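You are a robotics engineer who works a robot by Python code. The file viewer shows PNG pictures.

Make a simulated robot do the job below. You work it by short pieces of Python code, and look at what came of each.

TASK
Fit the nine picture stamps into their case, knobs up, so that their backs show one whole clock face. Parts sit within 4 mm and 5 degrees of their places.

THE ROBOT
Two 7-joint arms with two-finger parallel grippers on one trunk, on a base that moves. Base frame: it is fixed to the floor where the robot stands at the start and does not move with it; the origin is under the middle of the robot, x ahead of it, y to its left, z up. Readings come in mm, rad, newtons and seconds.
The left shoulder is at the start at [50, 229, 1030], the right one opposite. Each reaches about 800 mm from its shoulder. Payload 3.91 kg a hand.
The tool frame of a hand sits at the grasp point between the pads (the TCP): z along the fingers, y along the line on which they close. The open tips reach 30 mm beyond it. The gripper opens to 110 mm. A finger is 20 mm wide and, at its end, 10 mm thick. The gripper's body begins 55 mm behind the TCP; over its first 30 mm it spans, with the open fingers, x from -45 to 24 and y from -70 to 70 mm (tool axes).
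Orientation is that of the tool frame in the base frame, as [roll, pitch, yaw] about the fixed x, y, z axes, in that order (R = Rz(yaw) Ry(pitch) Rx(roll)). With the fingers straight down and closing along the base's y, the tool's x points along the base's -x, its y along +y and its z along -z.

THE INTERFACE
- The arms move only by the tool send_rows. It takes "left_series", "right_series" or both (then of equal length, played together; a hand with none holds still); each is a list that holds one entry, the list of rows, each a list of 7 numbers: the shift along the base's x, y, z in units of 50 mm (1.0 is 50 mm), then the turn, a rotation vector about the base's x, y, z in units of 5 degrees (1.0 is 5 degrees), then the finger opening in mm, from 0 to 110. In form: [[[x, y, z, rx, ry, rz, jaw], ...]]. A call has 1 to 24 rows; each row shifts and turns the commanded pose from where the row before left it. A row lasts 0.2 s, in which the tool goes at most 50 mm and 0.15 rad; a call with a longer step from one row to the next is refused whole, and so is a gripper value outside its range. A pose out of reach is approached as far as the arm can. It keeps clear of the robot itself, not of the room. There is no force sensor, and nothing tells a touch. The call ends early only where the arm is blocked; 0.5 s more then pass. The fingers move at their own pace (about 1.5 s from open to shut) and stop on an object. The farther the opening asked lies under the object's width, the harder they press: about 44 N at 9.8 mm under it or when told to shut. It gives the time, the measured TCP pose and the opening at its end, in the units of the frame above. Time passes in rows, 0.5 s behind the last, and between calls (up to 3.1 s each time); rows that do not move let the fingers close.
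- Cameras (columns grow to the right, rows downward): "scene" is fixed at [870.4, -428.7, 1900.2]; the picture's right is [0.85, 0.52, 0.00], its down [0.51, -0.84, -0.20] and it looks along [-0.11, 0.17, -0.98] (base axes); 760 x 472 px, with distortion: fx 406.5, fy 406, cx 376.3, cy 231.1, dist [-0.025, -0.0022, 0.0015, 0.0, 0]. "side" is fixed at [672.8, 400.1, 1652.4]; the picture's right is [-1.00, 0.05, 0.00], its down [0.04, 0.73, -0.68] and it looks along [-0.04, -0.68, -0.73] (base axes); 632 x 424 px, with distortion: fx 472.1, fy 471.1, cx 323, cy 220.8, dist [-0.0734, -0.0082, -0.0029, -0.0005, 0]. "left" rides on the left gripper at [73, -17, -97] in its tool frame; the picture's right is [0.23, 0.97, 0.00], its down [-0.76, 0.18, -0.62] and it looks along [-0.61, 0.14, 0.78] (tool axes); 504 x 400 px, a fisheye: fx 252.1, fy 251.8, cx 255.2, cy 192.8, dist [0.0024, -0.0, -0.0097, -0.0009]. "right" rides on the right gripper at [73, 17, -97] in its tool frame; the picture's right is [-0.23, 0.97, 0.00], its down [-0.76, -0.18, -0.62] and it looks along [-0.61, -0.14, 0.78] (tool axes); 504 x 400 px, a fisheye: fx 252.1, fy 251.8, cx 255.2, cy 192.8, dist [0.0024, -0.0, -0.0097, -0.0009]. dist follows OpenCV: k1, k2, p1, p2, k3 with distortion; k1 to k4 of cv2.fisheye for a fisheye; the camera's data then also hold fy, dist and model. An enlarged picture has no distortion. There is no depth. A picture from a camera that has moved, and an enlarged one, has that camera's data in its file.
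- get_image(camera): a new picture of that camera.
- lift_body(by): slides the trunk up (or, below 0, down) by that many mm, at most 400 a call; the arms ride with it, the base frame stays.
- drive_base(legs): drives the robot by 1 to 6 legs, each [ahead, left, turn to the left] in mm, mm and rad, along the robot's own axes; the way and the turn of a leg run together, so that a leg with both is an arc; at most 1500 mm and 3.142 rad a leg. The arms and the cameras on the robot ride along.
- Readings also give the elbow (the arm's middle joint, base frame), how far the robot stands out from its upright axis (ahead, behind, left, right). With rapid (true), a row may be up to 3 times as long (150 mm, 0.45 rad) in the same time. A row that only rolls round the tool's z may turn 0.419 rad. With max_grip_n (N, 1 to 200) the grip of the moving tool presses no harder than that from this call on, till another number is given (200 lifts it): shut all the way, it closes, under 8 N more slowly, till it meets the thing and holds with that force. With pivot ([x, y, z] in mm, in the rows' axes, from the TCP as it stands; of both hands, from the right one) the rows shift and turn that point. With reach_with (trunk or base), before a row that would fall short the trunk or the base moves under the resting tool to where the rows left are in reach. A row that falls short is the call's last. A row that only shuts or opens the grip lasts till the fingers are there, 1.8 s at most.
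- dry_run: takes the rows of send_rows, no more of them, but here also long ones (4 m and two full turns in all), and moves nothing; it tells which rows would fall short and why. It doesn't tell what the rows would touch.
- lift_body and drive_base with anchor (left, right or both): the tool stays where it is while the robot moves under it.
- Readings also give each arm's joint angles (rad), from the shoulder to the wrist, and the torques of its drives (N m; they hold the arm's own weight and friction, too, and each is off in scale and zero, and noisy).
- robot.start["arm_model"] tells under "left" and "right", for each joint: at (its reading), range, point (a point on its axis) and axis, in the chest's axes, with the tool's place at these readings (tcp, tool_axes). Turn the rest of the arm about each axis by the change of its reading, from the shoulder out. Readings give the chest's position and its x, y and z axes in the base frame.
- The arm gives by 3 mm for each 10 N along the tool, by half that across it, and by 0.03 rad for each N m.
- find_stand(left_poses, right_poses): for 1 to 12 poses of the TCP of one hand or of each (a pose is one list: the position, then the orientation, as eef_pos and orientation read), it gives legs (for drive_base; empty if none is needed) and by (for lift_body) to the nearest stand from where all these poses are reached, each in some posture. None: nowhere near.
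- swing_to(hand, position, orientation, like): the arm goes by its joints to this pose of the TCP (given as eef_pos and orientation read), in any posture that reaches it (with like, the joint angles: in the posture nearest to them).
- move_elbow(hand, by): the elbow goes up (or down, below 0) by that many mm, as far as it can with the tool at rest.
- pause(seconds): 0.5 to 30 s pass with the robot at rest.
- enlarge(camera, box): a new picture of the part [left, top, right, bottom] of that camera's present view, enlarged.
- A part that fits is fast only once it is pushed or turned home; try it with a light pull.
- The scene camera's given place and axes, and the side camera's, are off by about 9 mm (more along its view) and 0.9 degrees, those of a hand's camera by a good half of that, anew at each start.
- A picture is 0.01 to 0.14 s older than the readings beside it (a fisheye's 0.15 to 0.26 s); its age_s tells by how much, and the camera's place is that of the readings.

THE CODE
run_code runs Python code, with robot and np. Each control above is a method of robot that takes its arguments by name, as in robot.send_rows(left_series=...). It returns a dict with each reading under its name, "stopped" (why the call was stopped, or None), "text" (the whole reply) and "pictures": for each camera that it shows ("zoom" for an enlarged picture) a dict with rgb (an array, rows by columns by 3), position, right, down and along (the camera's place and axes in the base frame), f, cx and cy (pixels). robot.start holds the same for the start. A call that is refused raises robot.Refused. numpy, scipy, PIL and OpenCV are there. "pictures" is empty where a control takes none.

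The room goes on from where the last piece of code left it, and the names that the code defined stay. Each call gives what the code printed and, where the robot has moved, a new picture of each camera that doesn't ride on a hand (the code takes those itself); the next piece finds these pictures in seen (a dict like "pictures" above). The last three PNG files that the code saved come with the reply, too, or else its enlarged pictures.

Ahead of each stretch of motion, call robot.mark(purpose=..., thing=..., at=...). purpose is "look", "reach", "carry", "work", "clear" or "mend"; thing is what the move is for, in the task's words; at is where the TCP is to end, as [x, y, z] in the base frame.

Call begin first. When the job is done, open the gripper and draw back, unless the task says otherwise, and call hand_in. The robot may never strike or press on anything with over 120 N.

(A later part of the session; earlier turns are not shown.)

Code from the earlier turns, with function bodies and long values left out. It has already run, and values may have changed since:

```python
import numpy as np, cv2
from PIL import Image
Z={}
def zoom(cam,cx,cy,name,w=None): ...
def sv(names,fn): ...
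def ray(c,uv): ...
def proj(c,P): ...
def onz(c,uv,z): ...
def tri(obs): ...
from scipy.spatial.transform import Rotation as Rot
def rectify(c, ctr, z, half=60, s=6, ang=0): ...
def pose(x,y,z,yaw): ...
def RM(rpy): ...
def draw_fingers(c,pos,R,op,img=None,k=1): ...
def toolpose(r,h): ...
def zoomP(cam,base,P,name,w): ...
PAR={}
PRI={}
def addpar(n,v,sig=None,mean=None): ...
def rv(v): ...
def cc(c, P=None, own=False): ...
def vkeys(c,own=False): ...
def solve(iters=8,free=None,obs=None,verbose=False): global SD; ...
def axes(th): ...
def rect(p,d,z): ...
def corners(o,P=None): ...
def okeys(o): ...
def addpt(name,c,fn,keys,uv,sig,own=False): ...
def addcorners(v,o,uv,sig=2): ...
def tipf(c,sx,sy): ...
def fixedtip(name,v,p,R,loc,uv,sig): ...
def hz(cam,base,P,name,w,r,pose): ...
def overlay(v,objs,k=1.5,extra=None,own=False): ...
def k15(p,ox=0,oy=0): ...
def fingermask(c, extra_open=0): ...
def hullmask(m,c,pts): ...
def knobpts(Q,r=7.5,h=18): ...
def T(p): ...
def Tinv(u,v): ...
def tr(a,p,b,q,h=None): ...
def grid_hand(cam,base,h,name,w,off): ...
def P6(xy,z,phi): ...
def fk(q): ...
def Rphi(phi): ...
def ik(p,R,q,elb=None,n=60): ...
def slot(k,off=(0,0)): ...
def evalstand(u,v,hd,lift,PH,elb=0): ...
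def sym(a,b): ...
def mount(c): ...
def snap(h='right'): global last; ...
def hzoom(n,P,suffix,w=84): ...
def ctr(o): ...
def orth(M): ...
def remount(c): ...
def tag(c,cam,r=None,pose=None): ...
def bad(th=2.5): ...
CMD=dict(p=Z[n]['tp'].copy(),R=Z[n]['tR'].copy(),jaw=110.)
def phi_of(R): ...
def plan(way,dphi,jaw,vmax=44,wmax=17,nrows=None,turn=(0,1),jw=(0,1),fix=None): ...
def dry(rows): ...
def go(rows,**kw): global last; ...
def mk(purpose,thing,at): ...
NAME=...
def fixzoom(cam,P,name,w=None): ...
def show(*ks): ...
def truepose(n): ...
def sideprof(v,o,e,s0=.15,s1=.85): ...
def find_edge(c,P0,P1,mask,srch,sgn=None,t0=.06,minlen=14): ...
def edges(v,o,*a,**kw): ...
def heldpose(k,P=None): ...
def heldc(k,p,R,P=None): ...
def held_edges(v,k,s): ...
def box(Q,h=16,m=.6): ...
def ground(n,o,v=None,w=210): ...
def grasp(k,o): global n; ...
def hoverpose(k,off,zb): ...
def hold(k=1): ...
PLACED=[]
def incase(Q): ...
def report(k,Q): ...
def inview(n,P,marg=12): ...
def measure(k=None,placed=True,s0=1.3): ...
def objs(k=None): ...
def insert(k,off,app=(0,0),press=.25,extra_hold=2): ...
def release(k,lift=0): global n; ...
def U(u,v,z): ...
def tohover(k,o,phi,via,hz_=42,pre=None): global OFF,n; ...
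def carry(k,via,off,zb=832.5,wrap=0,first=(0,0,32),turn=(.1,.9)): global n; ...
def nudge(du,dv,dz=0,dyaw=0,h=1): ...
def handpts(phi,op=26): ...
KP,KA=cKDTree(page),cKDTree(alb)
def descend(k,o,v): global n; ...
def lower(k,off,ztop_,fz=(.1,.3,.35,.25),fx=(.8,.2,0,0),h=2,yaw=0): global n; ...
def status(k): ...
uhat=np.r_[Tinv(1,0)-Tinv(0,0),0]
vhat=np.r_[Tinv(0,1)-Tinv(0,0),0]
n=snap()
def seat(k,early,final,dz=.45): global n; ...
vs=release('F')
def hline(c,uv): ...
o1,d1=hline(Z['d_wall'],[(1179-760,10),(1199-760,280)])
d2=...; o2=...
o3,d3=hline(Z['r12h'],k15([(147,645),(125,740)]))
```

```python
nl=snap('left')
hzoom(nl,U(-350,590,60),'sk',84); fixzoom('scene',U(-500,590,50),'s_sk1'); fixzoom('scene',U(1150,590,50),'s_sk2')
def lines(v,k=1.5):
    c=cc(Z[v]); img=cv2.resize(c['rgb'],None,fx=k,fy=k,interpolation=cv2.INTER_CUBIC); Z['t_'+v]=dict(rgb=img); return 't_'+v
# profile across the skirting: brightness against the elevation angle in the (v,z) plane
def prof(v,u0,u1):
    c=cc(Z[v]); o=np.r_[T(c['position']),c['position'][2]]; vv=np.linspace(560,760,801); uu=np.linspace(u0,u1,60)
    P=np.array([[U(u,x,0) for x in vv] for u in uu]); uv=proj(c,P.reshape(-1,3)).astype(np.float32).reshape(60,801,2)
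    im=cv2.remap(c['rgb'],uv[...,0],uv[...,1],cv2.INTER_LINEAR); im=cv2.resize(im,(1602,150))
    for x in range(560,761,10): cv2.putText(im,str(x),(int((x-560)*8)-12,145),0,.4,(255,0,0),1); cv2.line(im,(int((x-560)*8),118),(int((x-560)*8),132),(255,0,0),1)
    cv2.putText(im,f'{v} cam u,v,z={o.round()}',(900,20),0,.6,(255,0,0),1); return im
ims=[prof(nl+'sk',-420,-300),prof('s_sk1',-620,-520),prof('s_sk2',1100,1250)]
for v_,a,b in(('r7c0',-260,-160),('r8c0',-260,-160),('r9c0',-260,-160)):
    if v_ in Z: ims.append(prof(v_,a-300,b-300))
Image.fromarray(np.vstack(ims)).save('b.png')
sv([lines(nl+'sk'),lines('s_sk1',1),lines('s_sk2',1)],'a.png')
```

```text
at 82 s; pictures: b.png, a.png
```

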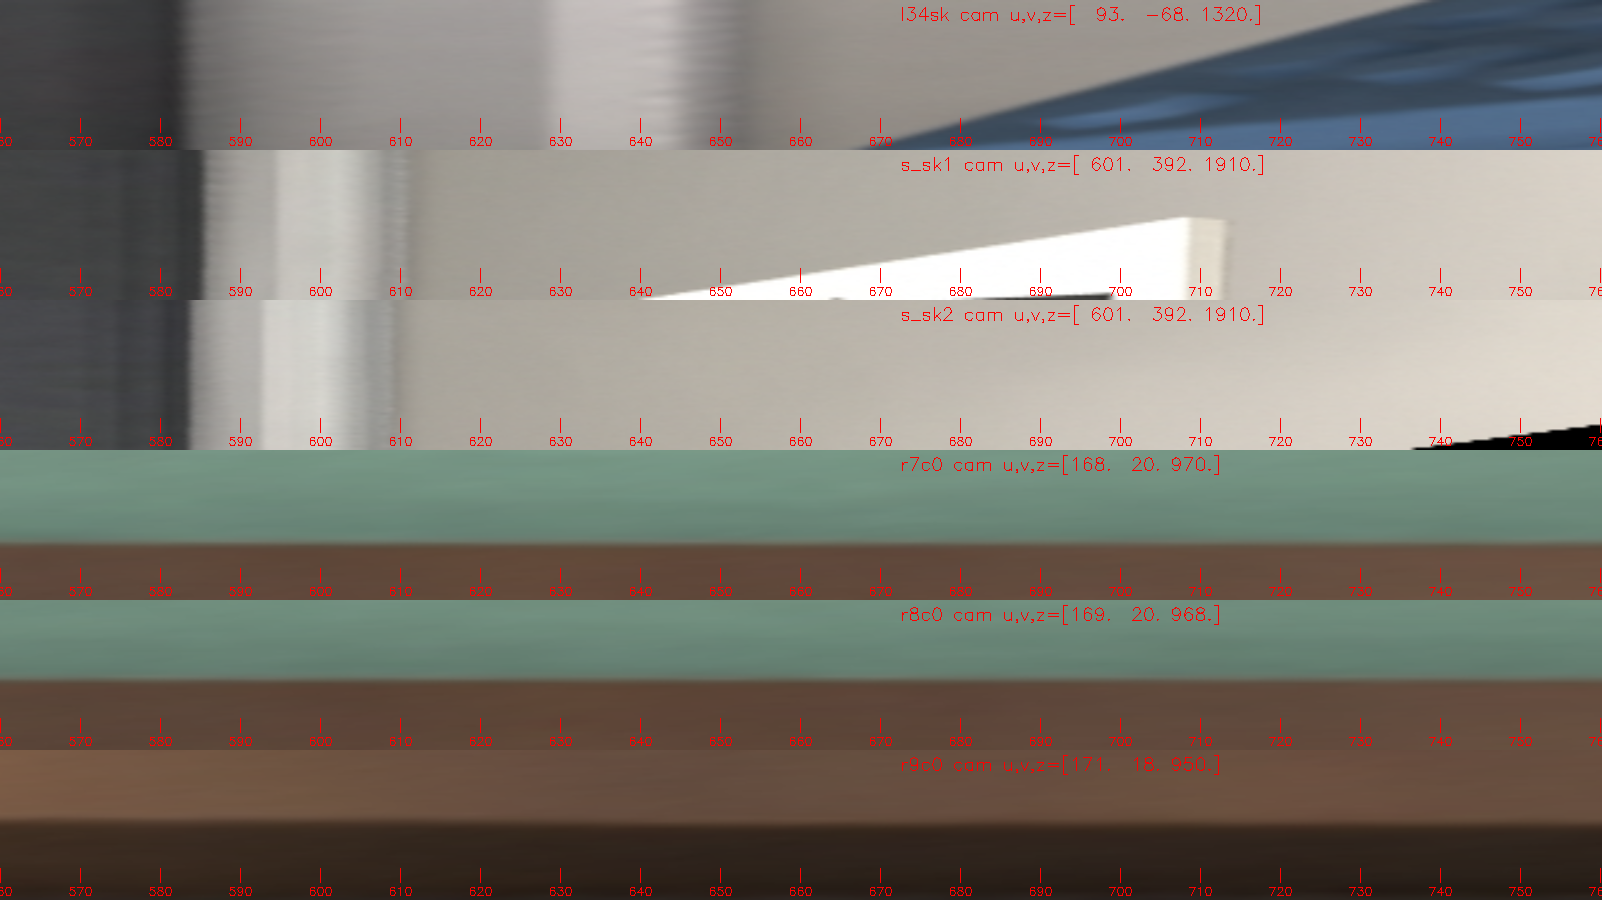

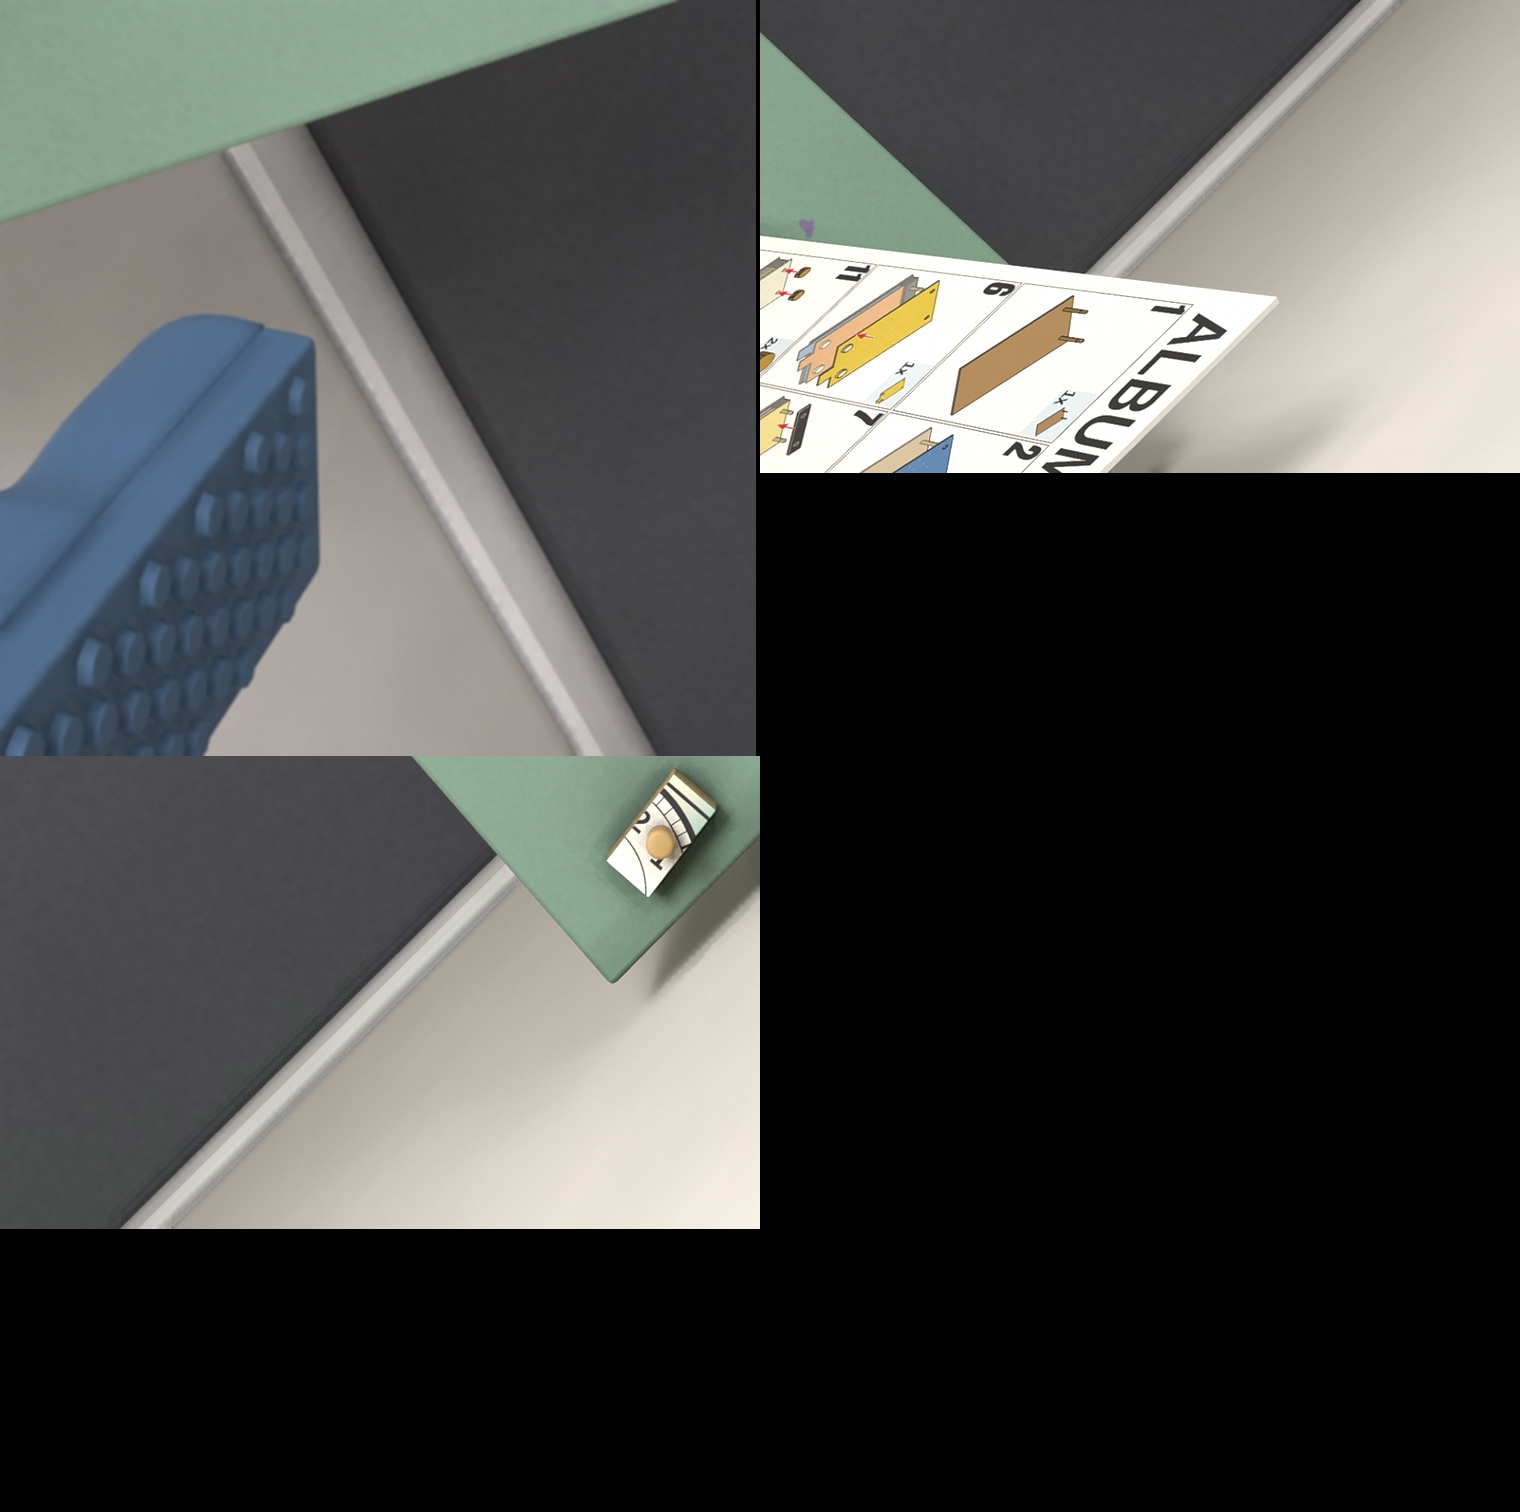

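```python
CMD['lean']=0.
def Rpl(phi,lean): return Rphi(phi)@rv([0,-np.radians(lean),0])
print(Rpl(0,12)[:,2])
def plan2(way,dphi,lean,jaw,lt=(0,1),**kw):
    rows=plan(way,dphi,jaw,**kw); N=len(rows); ph=CMD['phi']+np.r_[0,np.cumsum(rows[:,5]*5)]
    L=np.r_[0,np.cumsum(np.linalg.norm(rows[:,:3],axis=1))]; le=CMD['lean']+(lean-CMD['lean'])*np.clip((L/L[-1]-lt[0])/(lt[1]-lt[0]),0,1)
    Rs=[Rpl(a,b) for a,b in zip(ph,le)]
    for i in range(N): rows[i,3:6]=np.degrees(Rot.from_matrix(Rs[i+1]@Rs[i].T).as_rotvec())/5
    return rows,Rs[1:]
HB=[((-23,-55,-112),(23,55,-55)),((-46,-18,-120),(-22,18,-72)),((58,0,-128),(98,38,-82)),((-14,-31,-55),(14,31,30)),((-42,-42,-230),(42,42,-112))]
HP=np.array([[x,y,z] for a,b in HB for x in np.linspace(a[0],b[0],5) for y in np.linspace(a[1],b[1],6) for z in np.linspace(a[2],b[2],3)])
def clear(rows,Rs):
    path=CMD['p']+np.cumsum(rows[:,:3]*50,0); out=[]
    for p,R in zip(path,Rs):
        P=p+HP@R.T; out.append((598.5-T(P)[:,1].max(),KA.query(P)[0].min(),KP.query(P)[0].min()))
    return np.array(out).round().astype(int).T
OFF=np.array([.4,.3,.4]); RI=Rpl(-45,12)
g=np.r_[PAR['I0'][:2],PAR['ztop'][0]+10]-RI@[0,0,24.5]-OFF; p0=CMD['p']; gI=g
rows,Rs=plan2([p0,p0+[0,0,32],U(350,200,940),U(585,345,955),U(730,465,940),g-16*vhat-10*uhat+[0,0,62],g-3*vhat+[0,0,40]],-45-CMD['phi'],12,26,lt=(.3,.85),wmax=8.1,turn=(.06,.8))
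t=dry(rows); print(len(rows),t); print(clear(rows,Rs)); print('at the knob',598.5-T(g+HP@RI.T)[:,1].max())
assert t.startswith('every') and clear(rows,Rs).min()>12
mk('reach',NAME['I'],g); go(np.vstack([rows,hold(2)])); CMD['lean']=12.
n=snap(); v=hzoom(n,ctr('I0'),'I0',180); Z['t_full']=dict(rgb=cv2.resize(Z[n]['rgb'],None,fx=1.5,fy=1.5))
zoom('side',195,120,'d_t',w=170); tag(Z['d_t'],'side')
sv([overlay(v,['I0']),'t_full','d_t'],'a.png')
```

```text
[ 0.208  0.    -0.978]
20 every row is in reach
[[386 386 378 369 352 334 311 288 265 243 220 198 175 153 129 103  73  42  28  25]
 [224 229 217 201 189 175 158 139 120 102  94  95 108 119 137 161 177 194 202 203]
 [407 410 382 344 305 268 232 197 166 130 106  99  94 112 116 129 154 180 189 189]]
at the knob 21.619252263585054
t 86.3 tcp [ 958.  -649.9  890.6] minus cmd [ 0.95 -0.33 -0.1 ] rot err [-0.08  0.18 -0.16] phi -45.0 open 25.6 
  q [ 107.  113. -110.   68. -103.   76. -132.] elbow [837. 212.] 1112.2 chest z 1146.9 tq [0.01, -4.03, 5.41, 0.59, -0.11, -0.24, 0.07]
at 86 s; pictures: scene, side, a.png
```

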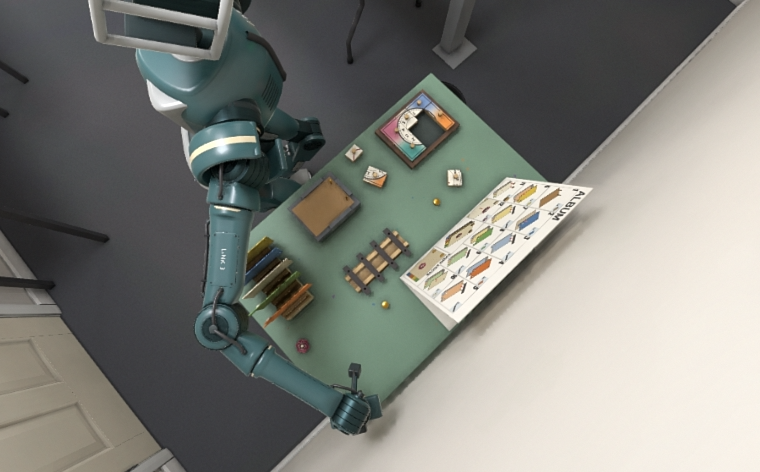

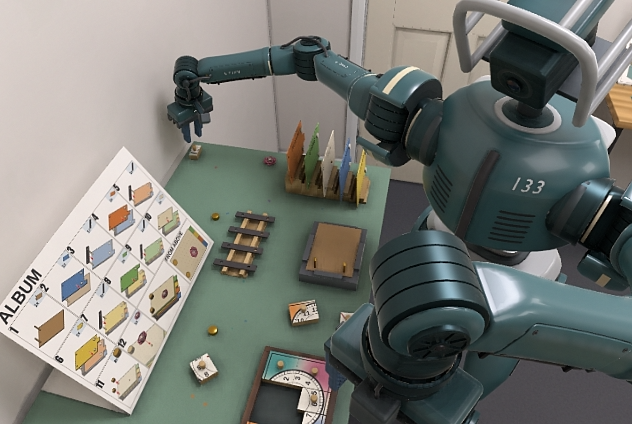

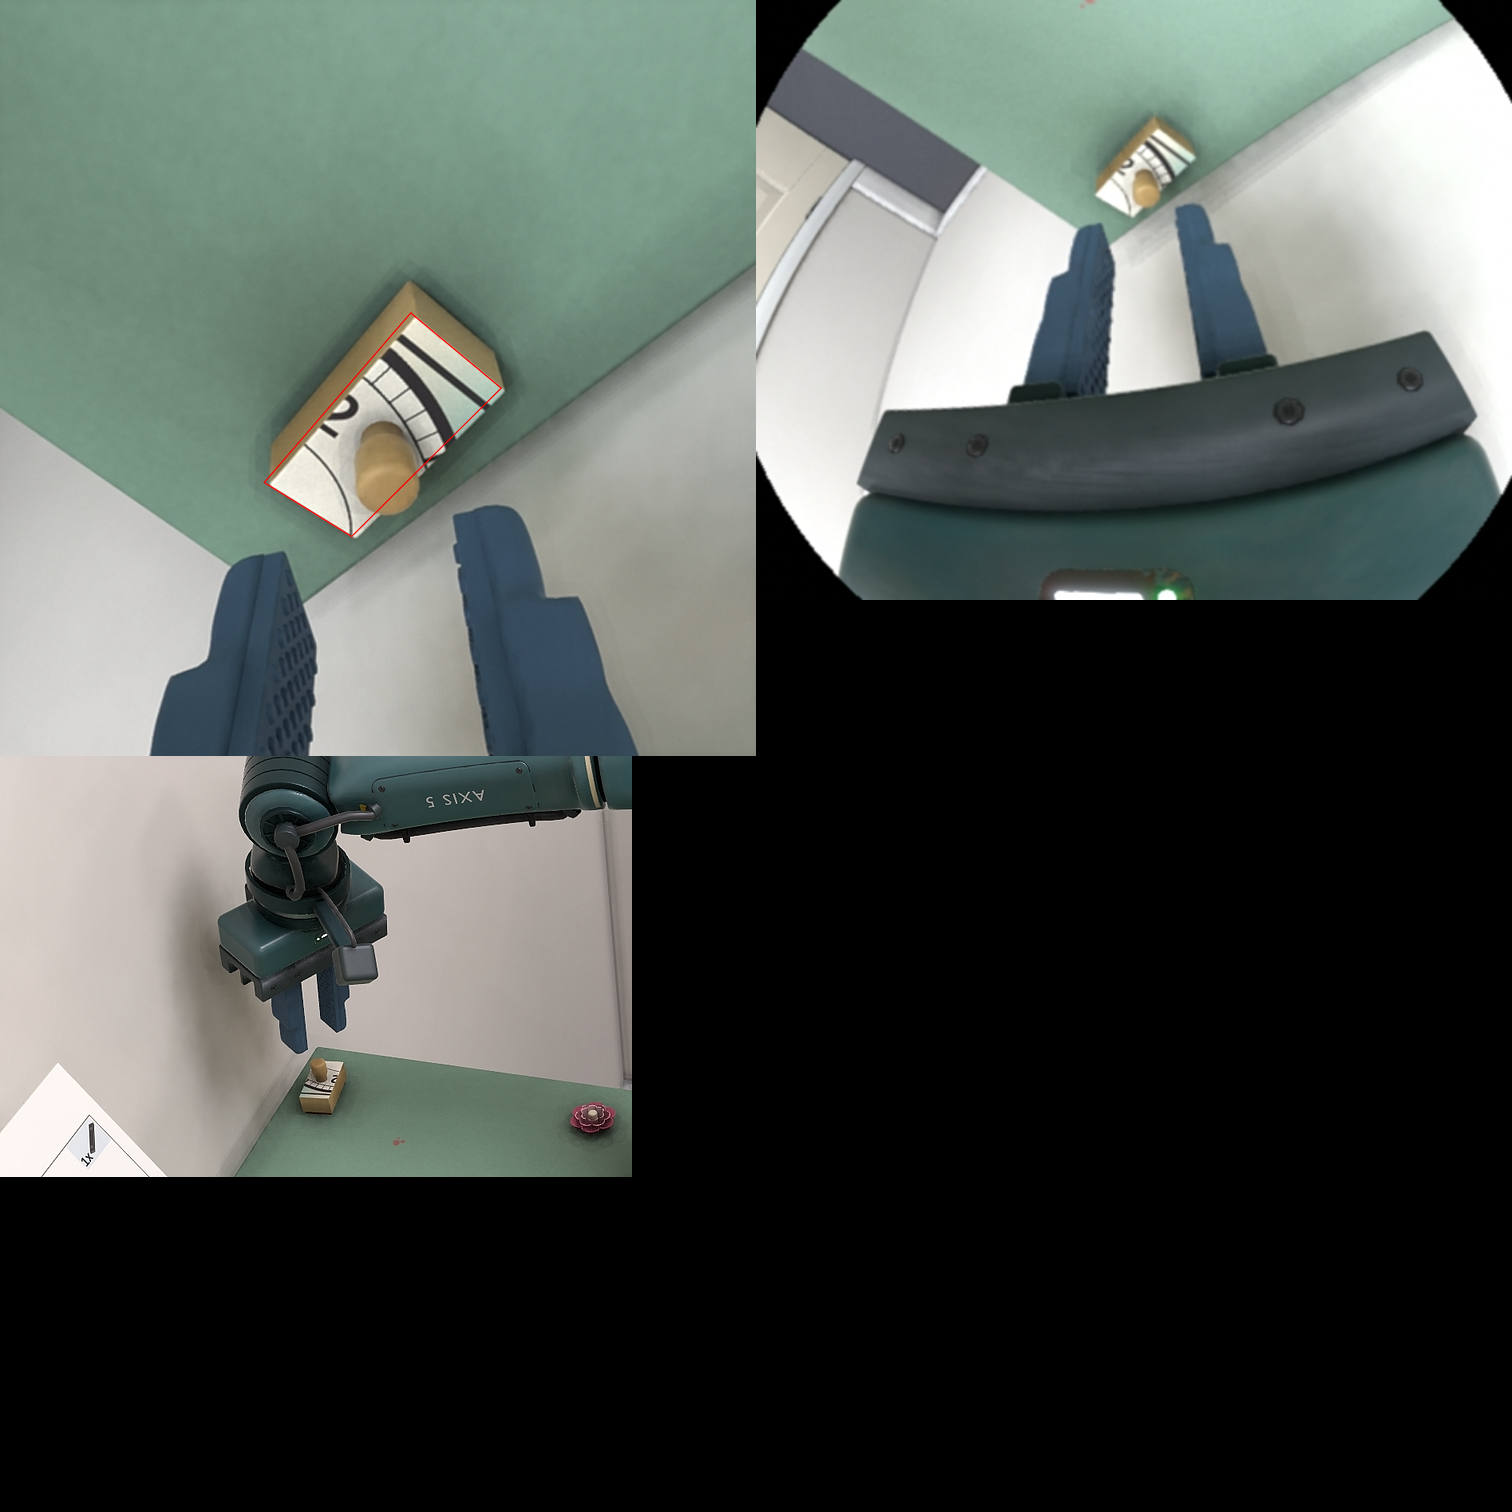

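```python
ground(n,'I0',v); solve(2); show('I0')
D=np.r_[PAR['I0'][:2],PAR['ztop'][0]+10]-RI@[0,0,24.5]-OFF-CMD['p']; print(D)
go([[D[0]*a/50,D[1]*a/50,D[2]*b/50,0,0,0,26] for a,b in((.6,.22),(.4,.36),(0,.28),(0,.14))])
v=grasp('I','I0'); Z['t1']=Z[overlay(v,[heldc('I',*truepose(n))])]
OFF=np.array([-.3,-.2,.8])
h,d=hoverpose('I',np.array([-1.2,-1.0]),831.5); h=h-OFF; p0=CMD['p']
rows,Rs=plan2([p0,p0-5*vhat+[0,0,30],U(730,460,930),U(585,345,945),U(320,215,930),h+[0,0,28],h],d,12,0,vmax=43,wmax=8.2,turn=(.12,.9))
t=dry(rows[:24]); print(len(rows),d,t); print(clear(rows,Rs)); assert t.startswith('every') and clear(rows,Rs).min()>12
mk('carry',NAME['I'],h-[0,0,21]); go(np.vstack([rows,hold(3)]))
n=snap(); vs=measure('I'); print('  true-cmd',truepose(n)[0]-CMD['p'])
sv(['t1']+[overlay(v,objs('I')) for v in vs[:3]],'a.png')
```

```text
I0 [ 964.211 -653.622    1.434] [0.221 0.223 0.002]
[  3.163  -0.754 -39.956]
t 87.4 tcp [ 961.3 -651.   850.2] minus cmd [ 1.09 -0.68 -0.54] rot err [-0.12  0.14 -0.16] phi -45.0 open 25.6 
  q [ 108.  111. -119.   64.  -99.   68. -132.] elbow [829. 219.] 1107.4 chest z 1146.9 tq [-0.02, -3.54, 5.47, 0.33, -0.1, -0.19, 0.05]
t 88.9 tcp [ 959.5 -649.9  850.6] minus cmd [-0.71  0.42 -0.14] rot err [-0.12  0.14 -0.16] phi -45.0 open 10.3 
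  q [ 108.  111. -119.   64.  -99.   68. -132.] elbow [831. 220.] 1107.7 chest z 1146.9 tq [0.13, -4.45, 4.91, -0.08, 0.04, -0.26, 0.04]
  Ih [ 1.895 -0.064 33.951 -0.001  0.001 -0.001] [0.285 0.134 0.555 0.009 0.012 0.008]
22 -97.28073951371823 every row is in reach
[[ 22  28  53  80 105 129 153 176 197 217 236 255 273 286 299 305 311 319 329 345 347 347]
 [201 203 190 170 147 132 113 101  92  85  92 106 120 133 147 160 175 194 218 243 239 237]
 [180 183 168 145 129 122  97  90  94 109 136 172 213 249 282 317 353 386 421 460 462 462]]
t 94.2 tcp [742.6  50.4 880.3] minus cmd [-0.25 -2.63 -0.01] rot err [-0.12 -0.11  0.07] phi -142.3 open 10.3 
  q [  91.   26. -107.   78.  -76.   80.   56.] elbow [419. 257.] 1149.3 chest z 1152.5 tq [15.45, 0.36, 5.54, -0.27, 0.22, 0.08, 0.01]
  edges used 79 pose corr [0.296 0.108 0.354] [0.04  0.017 0.037] sd [0.135 0.126 0.102]
  Ih [ 1.968 -0.095 33.993 -0.    -0.001  0.002] [0.284 0.125 0.54  0.009 0.011 0.005]
  I: off [ 0.8  -0.64] angle 0.00 z [847.51 847.61 847.4  847.29]
  true-cmd [-0.656 -2.116  0.808]
at 94 s; pictures: scene, side, a.png
```

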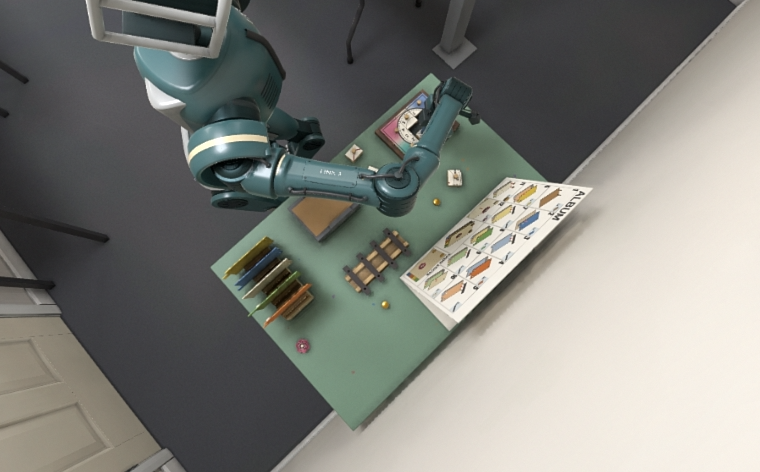

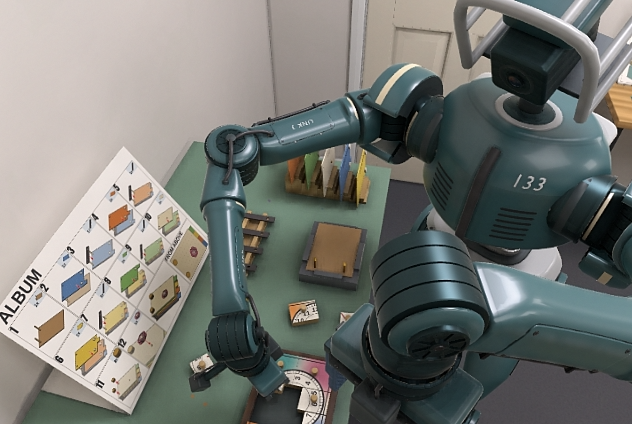

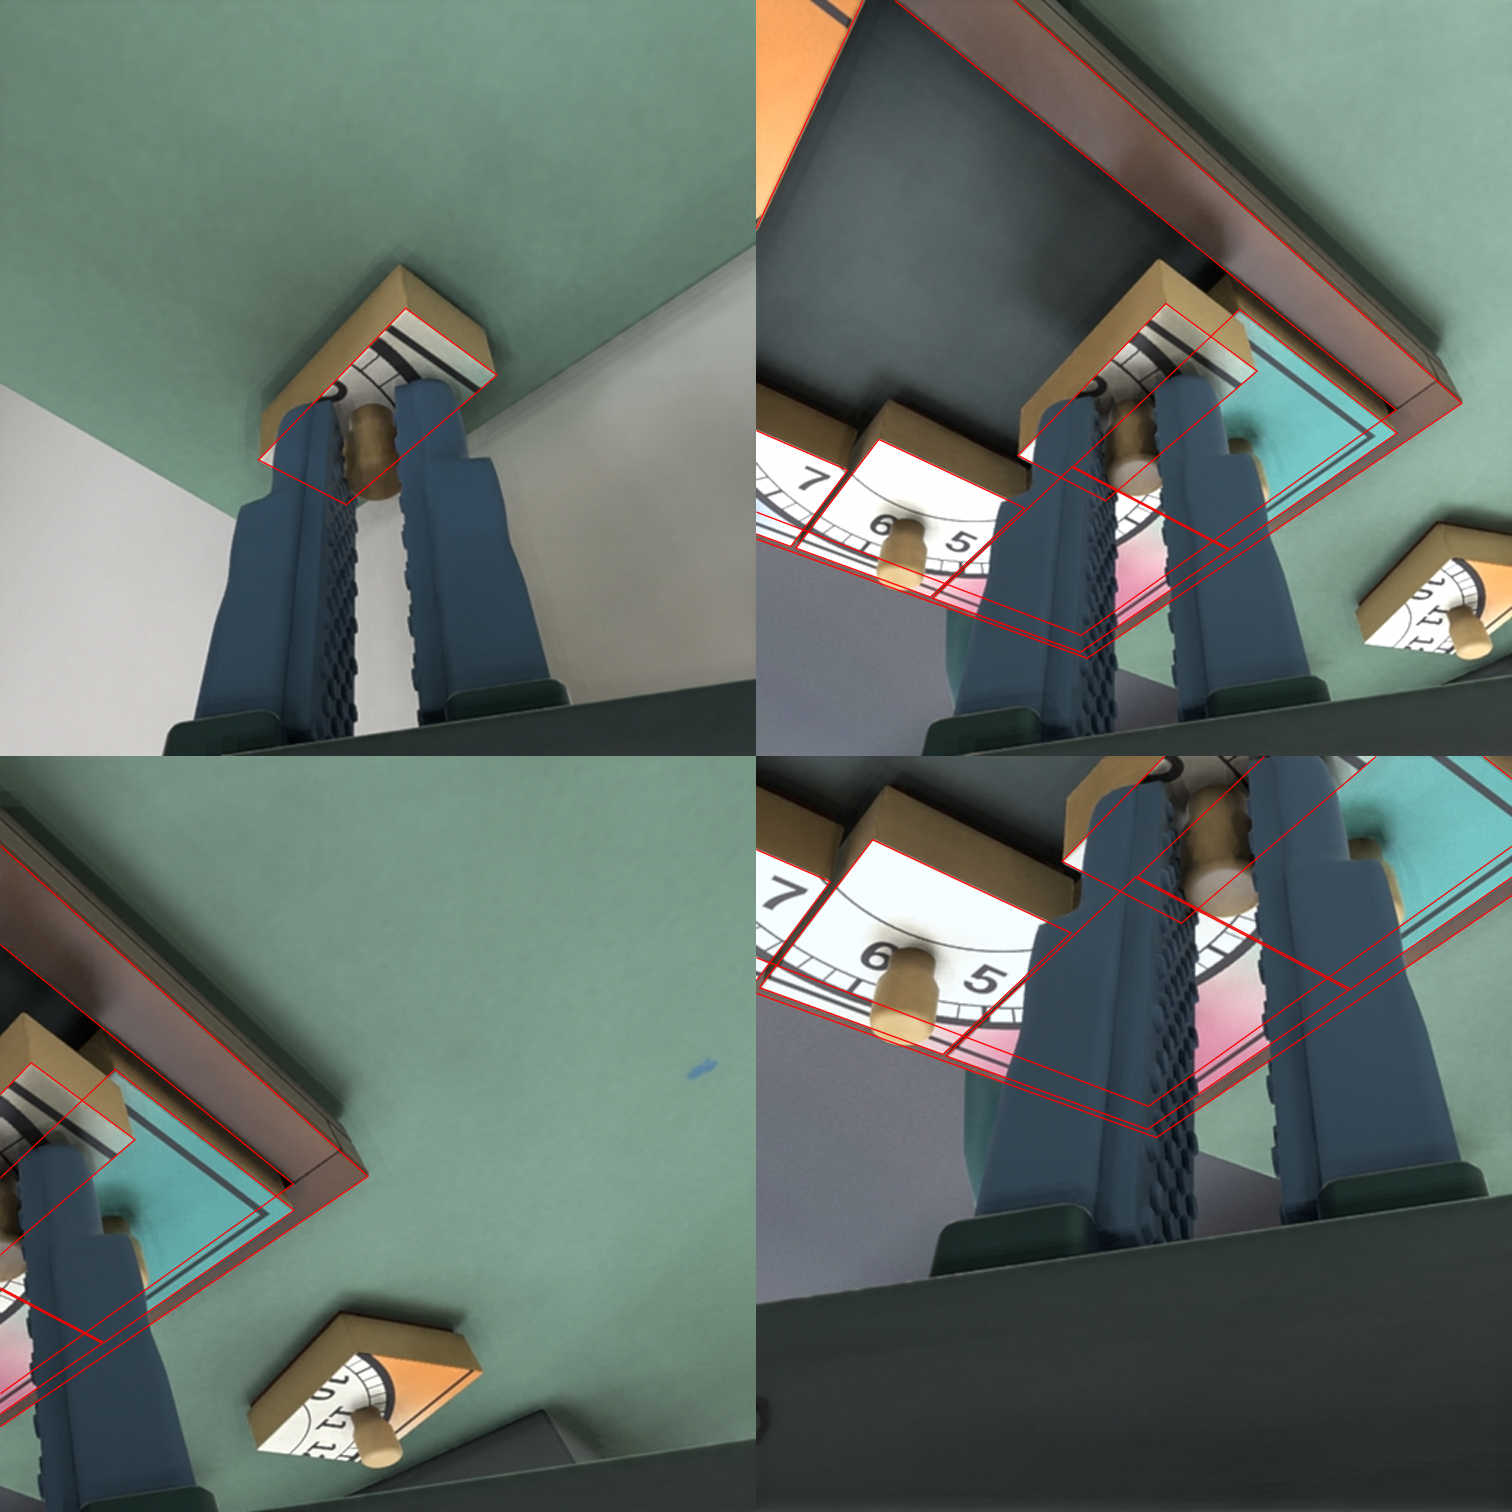

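```python
vs=lower('I',(0,-.8),831,fz=(.1,.3,.35,.25),fx=(.8,.2,0,0))
o,z=status('I'); assert z<832.5
def settle(k,final,dz=.45):
    """last few mm: sideways first, then onto the floor"""
    return lower(k,final,PAR['ztop'][0]+PAR['floor'][0]+dz,fz=(.3,.35,.35),fx=(.6,.4,0),h=2)
vs=settle('I',(1.2,.55))
sv([overlay(v,objs('I')) for v in vs[:2]],'a.png')
```

```text
correction [  0.05   0.81 -16.45] yaw -0.0
t 95.5 tcp [743.   52.9 863.7] minus cmd [ 0.09 -0.94 -0.16] rot err [-0.19 -0.02  0.07] phi -142.3 open 10.3 
  q [  89.   25. -108.   76.  -76.   79.   55.] elbow [414. 255.] 1139.9 chest z 1152.5 tq [16.03, 0.74, 5.46, 0.16, 0.19, 0.08, 0.04]
  edges used 69 pose corr [0.267 0.151 0.27 ] [ 0.04   0.042 -0.007] sd [0.129 0.119 0.097]
  Ih [ 1.987 -0.099 34.019  0.    -0.002  0.003] [0.273 0.114 0.529 0.009 0.01  0.005]
  I: off [-0.9  -0.73] angle -0.09 z [831.07 831.2  831.09 830.95]
  true-cmd [-0.331 -1.269  0.911]
  correction [ 0.69 -2.36 -4.27] yaw 0.09
t 96.6 tcp [742.9  51.  859.5] minus cmd [-0.69 -0.48 -0.09] rot err [-0.12 -0.11 -0.01] phi -142.2 open 10.3 
  q [  89.   25. -108.   76.  -77.   78.   55.] elbow [415. 252.] 1140.5 chest z 1152.5 tq [15.54, 0.28, 5.4, -0.08, 0.21, 0.06, 0.03]
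  edges used 70 pose corr [ 0.536 -0.463  0.573] [ 0.007  0.042 -0.024] sd [0.123 0.115 0.094]
  Ih [ 2.002 -0.07  34.01   0.    -0.004  0.003] [0.265 0.107 0.521 0.009 0.009 0.004]
  I: off [0.26 0.72] angle -0.11 z [826.3  826.46 826.33 826.17]
  true-cmd [-0.01  -0.359  0.412]
at 97 s; pictures: scene, side, a.png
```

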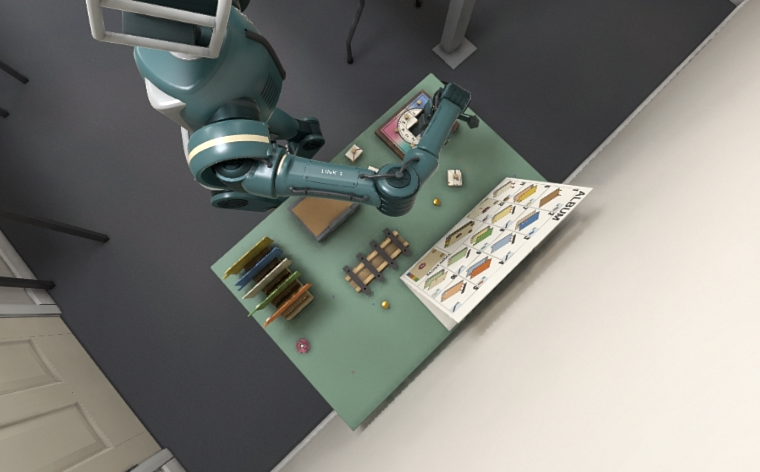

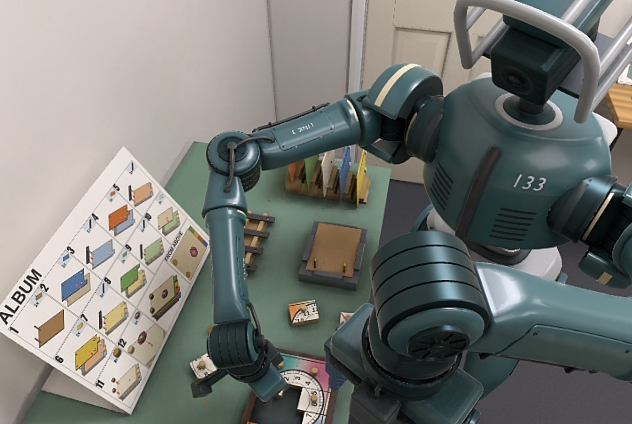

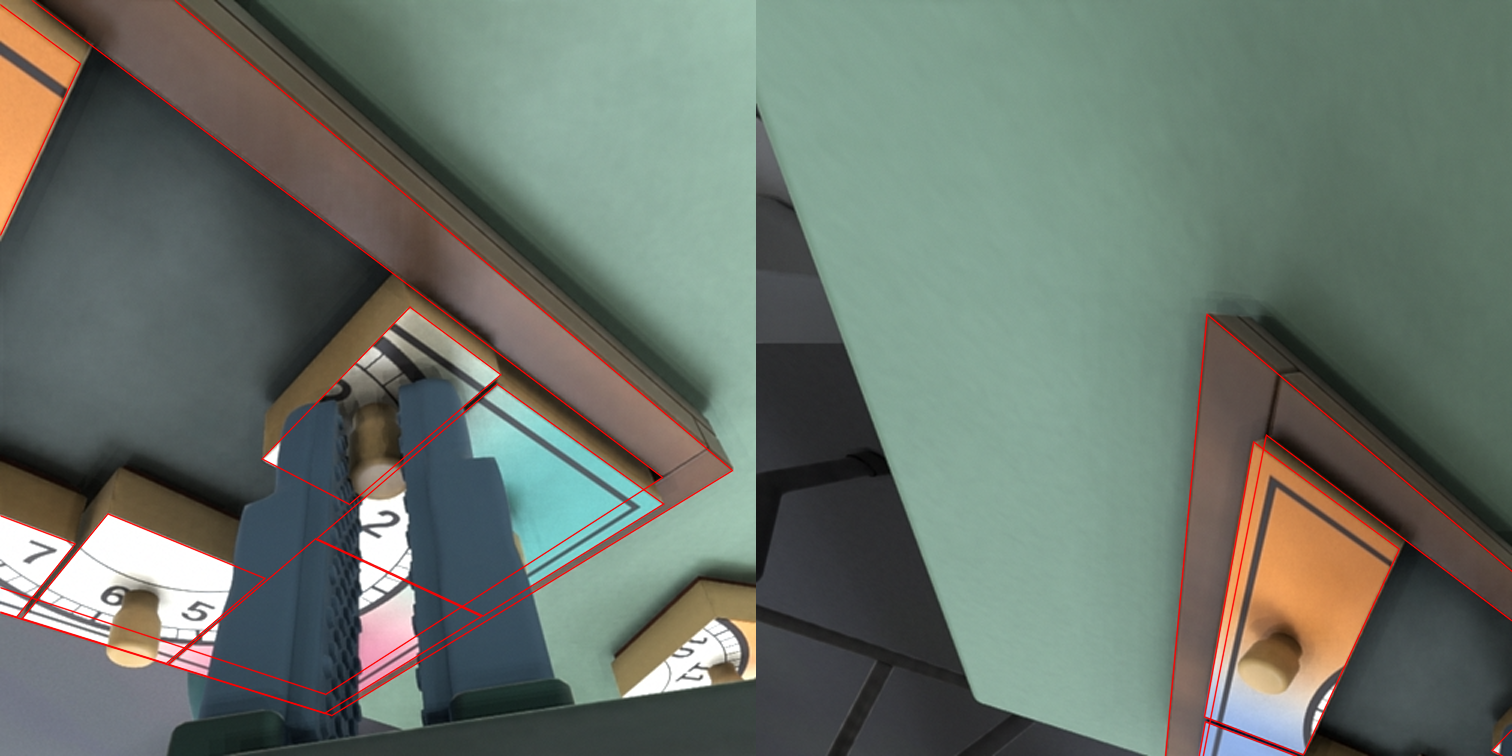

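```python
nudge(.8,0,.2,h=1)
vs=release('I'); Z['t1']=Z[overlay(vs[0],objs())]
def tohover2(k,o,phi,via,hz_=42,pre=0):
    global n
    g=np.r_[PAR[o][:2],PAR['ztop'][0]+33]-OFF; p0=CMD['p']
    rows,Rs=plan2([p0,p0+[0,0,30]]+via+[g+[0,0,hz_+14]+pre,g+[0,0,hz_]],phi-CMD['phi'],0,26,lt=(.15,.85),vmax=38,wmax=7.8,turn=(.12,.92))
    t=dry(rows); print(len(rows),t,clear(rows,Rs).min(1)); assert t.startswith('every') and clear(rows,Rs).min()>12
    mk('reach',NAME[k],g); go(np.vstack([rows,hold(1)])); CMD['lean']=0.
    n=snap(); PRI[Z[n]['pose']]=(np.zeros(6),np.array([.7,.7,2,.001,.001,.001]))
    v=hzoom(n,ctr(o),o,200); Z['t_full']=dict(rgb=cv2.resize(Z[n]['rgb'],None,fx=1.5,fy=1.5)); return v
OFF=np.array([.2,.3,.5])
v=tohover2('B','B0',-110,[U(260,135,915)],pre=-14*uhat)
sv(['t1',overlay(v,['B0','A0']),'t_full'],'a.png')
```

```text
t 97.1 tcp [742.7  51.1 859.6] minus cmd [-0.68  0.39 -0.19] rot err [-0.12 -0.11 -0.01] phi -142.2 open 10.3 
  q [  89.   25. -108.   76.  -77.   78.   55.] elbow [415. 252.] 1140.5 chest z 1152.5 tq [15.74, 0.37, 5.42, -0.18, 0.21, 0.08, 0.02]
t 97.7 tcp [744.1  50.  860.7] minus cmd [ 0.72 -0.71  0.91] rot err [-0.12 -0.11 -0.01] phi -142.2 open 26.4 
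  q [  89.   25. -108.   77.  -77.   78.   55.] elbow [415. 253.] 1140.0 chest z 1152.5 tq [15.8, 1.09, 5.42, -0.23, 0.21, 0.06, 0.01]
  edges used 74 pose corr [-0.112  0.06  -1.035] [0.044 0.024 0.028] sd [0.118 0.111 0.092]
  D: off [ 0.43 -0.73] angle -0.08 z [826.35 826.35 826.35 826.35]
  H: off [-0.07 -0.61] angle 0.15 z [826.35 826.35 826.35 826.35]
  E: off [-0.59  0.83] angle 0.03 z [826.35 826.35 826.35 826.35]
  G: off [ 0.47 -0.47] angle -0.03 z [826.35 826.35 826.35 826.35]
  F: off [ 0.71 -1.17] angle 0.11 z [826.35 826.35 826.35 826.35]
  I: off [0.52 0.7 ] angle 0.68 z [826.35 826.35 826.35 826.35]
9 every row is in reach [346 229 291]
t 99.9 tcp [ 674.4 -117.6  890.3] minus cmd [-0.53 -2.05 -1.39] rot err [ 0.15 -0.05  0.13] phi -110.0 open 26.4 
  q [  98.   56. -114.  132.  -99.   74.   50.] elbow [570. 316.] 1167.3 chest z 1151.0 tq [9.1, -0.39, 4.65, 0.99, 0.01, -0.09, 0.05]
at 100 s; pictures: scene, side, a.png
```

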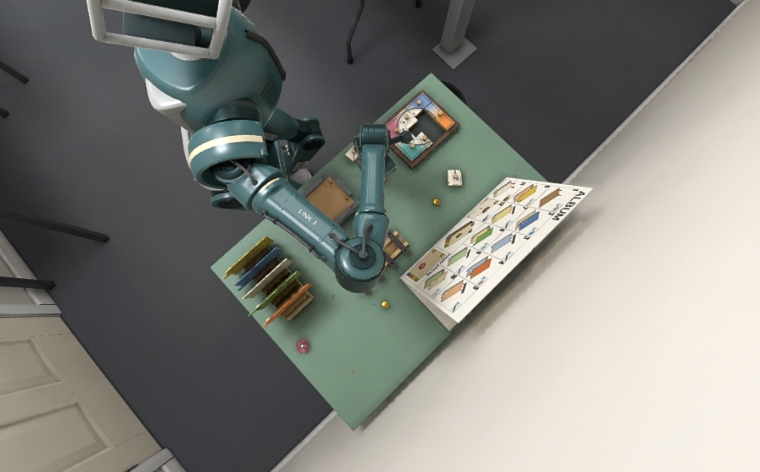

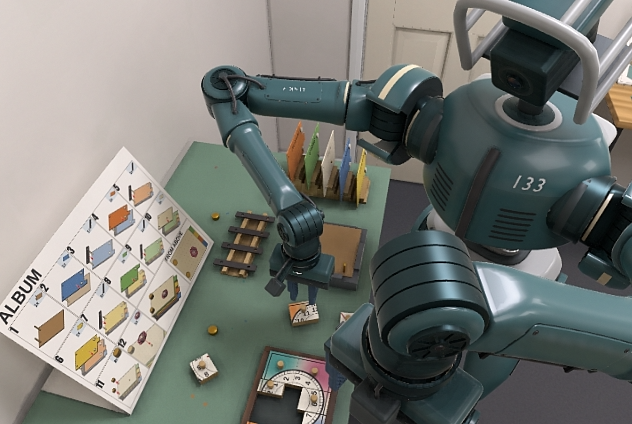

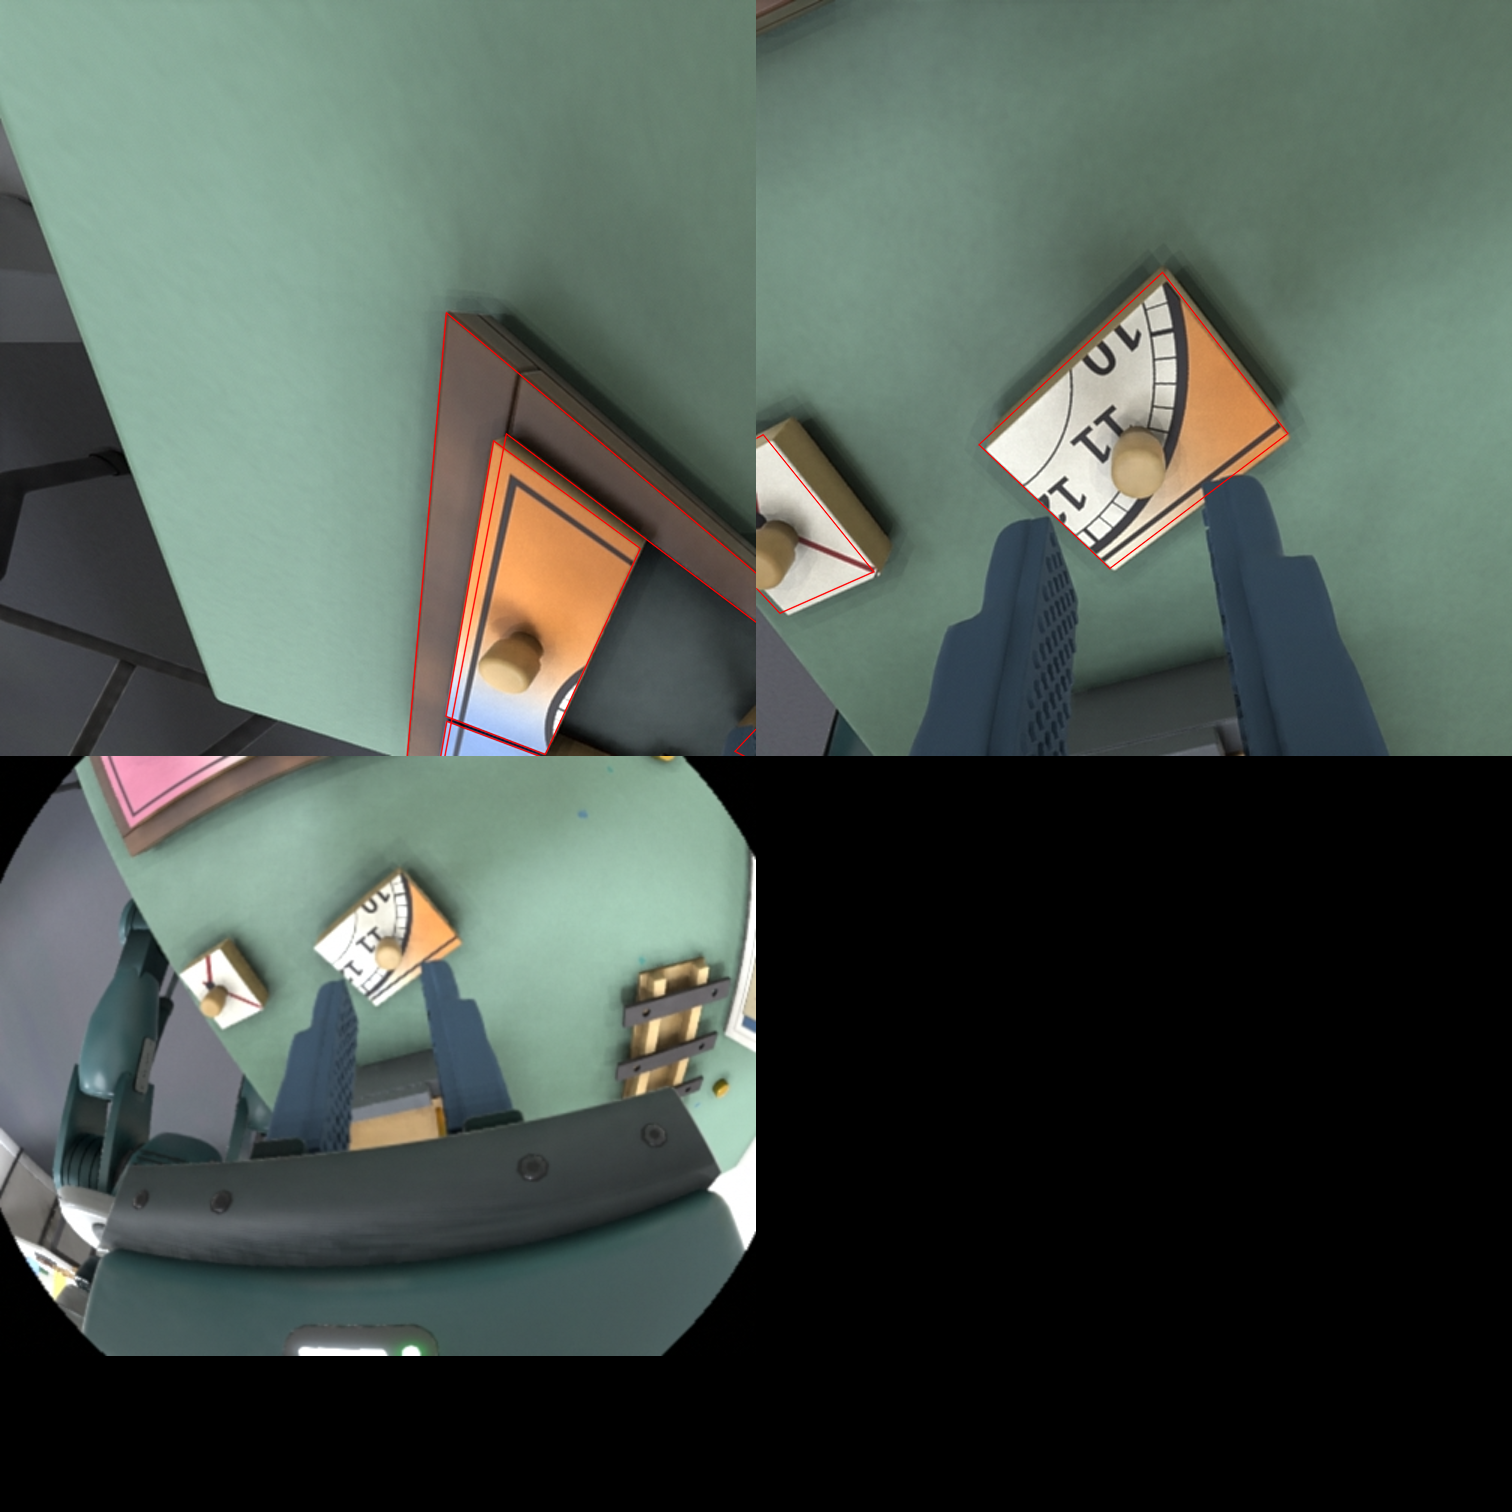

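```python
def ground(n,o,v=None,w=210):
    v=v or hzoom(n,ctr(o),o,w)
    for s in(2.2,.7): edges(v,o,s); solve(3,free=[o,Z[n]['pose']])
    return v
descend('B','B0',v); v=grasp('B','B0'); Z['t1']=Z[overlay(v,[heldc('B',*truepose(n))])]
OFF=np.array([-.5,-.4,.8])
def carry2(k,via,off,zb=831.5):
    global n
    h,d=hoverpose(k,np.array(off,float),zb); h=h-OFF; p0=CMD['p']
    rows,Rs=plan2([p0,p0+[0,0,34]]+via+[h+[0,0,26],h],d,0,0,vmax=30,wmax=8,turn=(.12,.85))
    t=dry(rows); print(len(rows),round(d,1),t,clear(rows,Rs).min(1)); assert t.startswith('every') and clear(rows,Rs).min()>12
    mk('carry',NAME[k],h-[0,0,21]); go(np.vstack([rows,hold(3)]))
    n=snap(); vs=measure(k); print('  true-cmd',truepose(n)[0]-CMD['p'])
    for j in PLACED: report(j,corners(j+'p'))
    return vs
vs=carry2('B',[U(300,135,913),U(185,143,916)],(0,-1.2))
sv(['t1']+[overlay(v,objs('B')) for v in vs[:3]],'a.png')
```

```text
B0 [ 675.191 -115.314   -1.426] [0.101 0.102 0.001]
t 101.1 tcp [ 676.5 -115.4  848.3] minus cmd [ 1.51  0.21 -1.4 ] rot err [ 0.04 -0.01  0.13] phi -110.0 open 26.4 
  q [  94.   54. -119.  129. -105.   69.   51.] elbow [560. 316.] 1153.1 chest z 1147.8 tq [9.51, 0.69, 4.75, 1.68, 0.0, -0.08, 0.04]
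t 102.3 tcp [ 676.3 -115.5  848.3] minus cmd [ 1.31  0.11 -1.4 ] rot err [ 0.04 -0.01  0.13] phi -110.0 open 10.8 
  q [  94.   54. -119.  129. -105.   69.   51.] elbow [560. 316.] 1153.1 chest z 1147.8 tq [9.77, 0.26, 4.69, 1.25, 0.02, -0.04, 0.01]
  Bh [ 1.74   1.33  30.557  0.015  0.011 -0.   ] [0.197 0.103 0.384 0.007 0.009 0.004]
14 66.7 every row is in reach [396 221 286]
t 105.8 tcp [749.6  85.3 877.9] minus cmd [ 0.51 -0.23  0.65] rot err [-0.05 -0.13 -0.41] phi -43.4 open 10.8 
  q [  91.   24. -108.   80.  -86.   73.  -36.] elbow [409. 248.] 1154.7 chest z 1154.0 tq [16.17, 1.13, 5.73, -0.01, 0.06, -0.07, 0.04]
  res e_r43c2_Dp_3 [3.1 0.1]
  res e_r43c7_caseo_3 [-1.2  3.9]
  edges used 85 pose corr [ 0.568 -0.317 -0.082] [-0.039 -0.006  0.042] sd [0.108 0.107 0.093]
  Bh [ 2.005  1.326 30.141  0.022  0.019  0.001] [0.176 0.097 0.342 0.005 0.007 0.003]
  B: off [-0.15 -0.49] angle -0.47 z [846.21 846.8  847.9  847.32]
  true-cmd [ 0.305 -0.578 -0.053]
  D: off [ 0.44 -0.74] angle -0.08 z [826.14 826.14 826.14 826.14]
  H: off [-0.08 -0.6 ] angle 0.13 z [826.14 826.14 826.14 826.14]
  E: off [-0.6   0.83] angle 0.03 z [826.14 826.14 826.14 826.14]
  G: off [ 0.46 -0.46] angle -0.03 z [826.14 826.14 826.14 826.14]
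  F: off [ 0.71 -1.15] angle 0.09 z [826.14 826.14 826.14 826.14]
  I: off [0.43 0.54] angle 0.24 z [826.14 826.14 826.14 826.14]
at 106 s; pictures: scene, side, a.png
```

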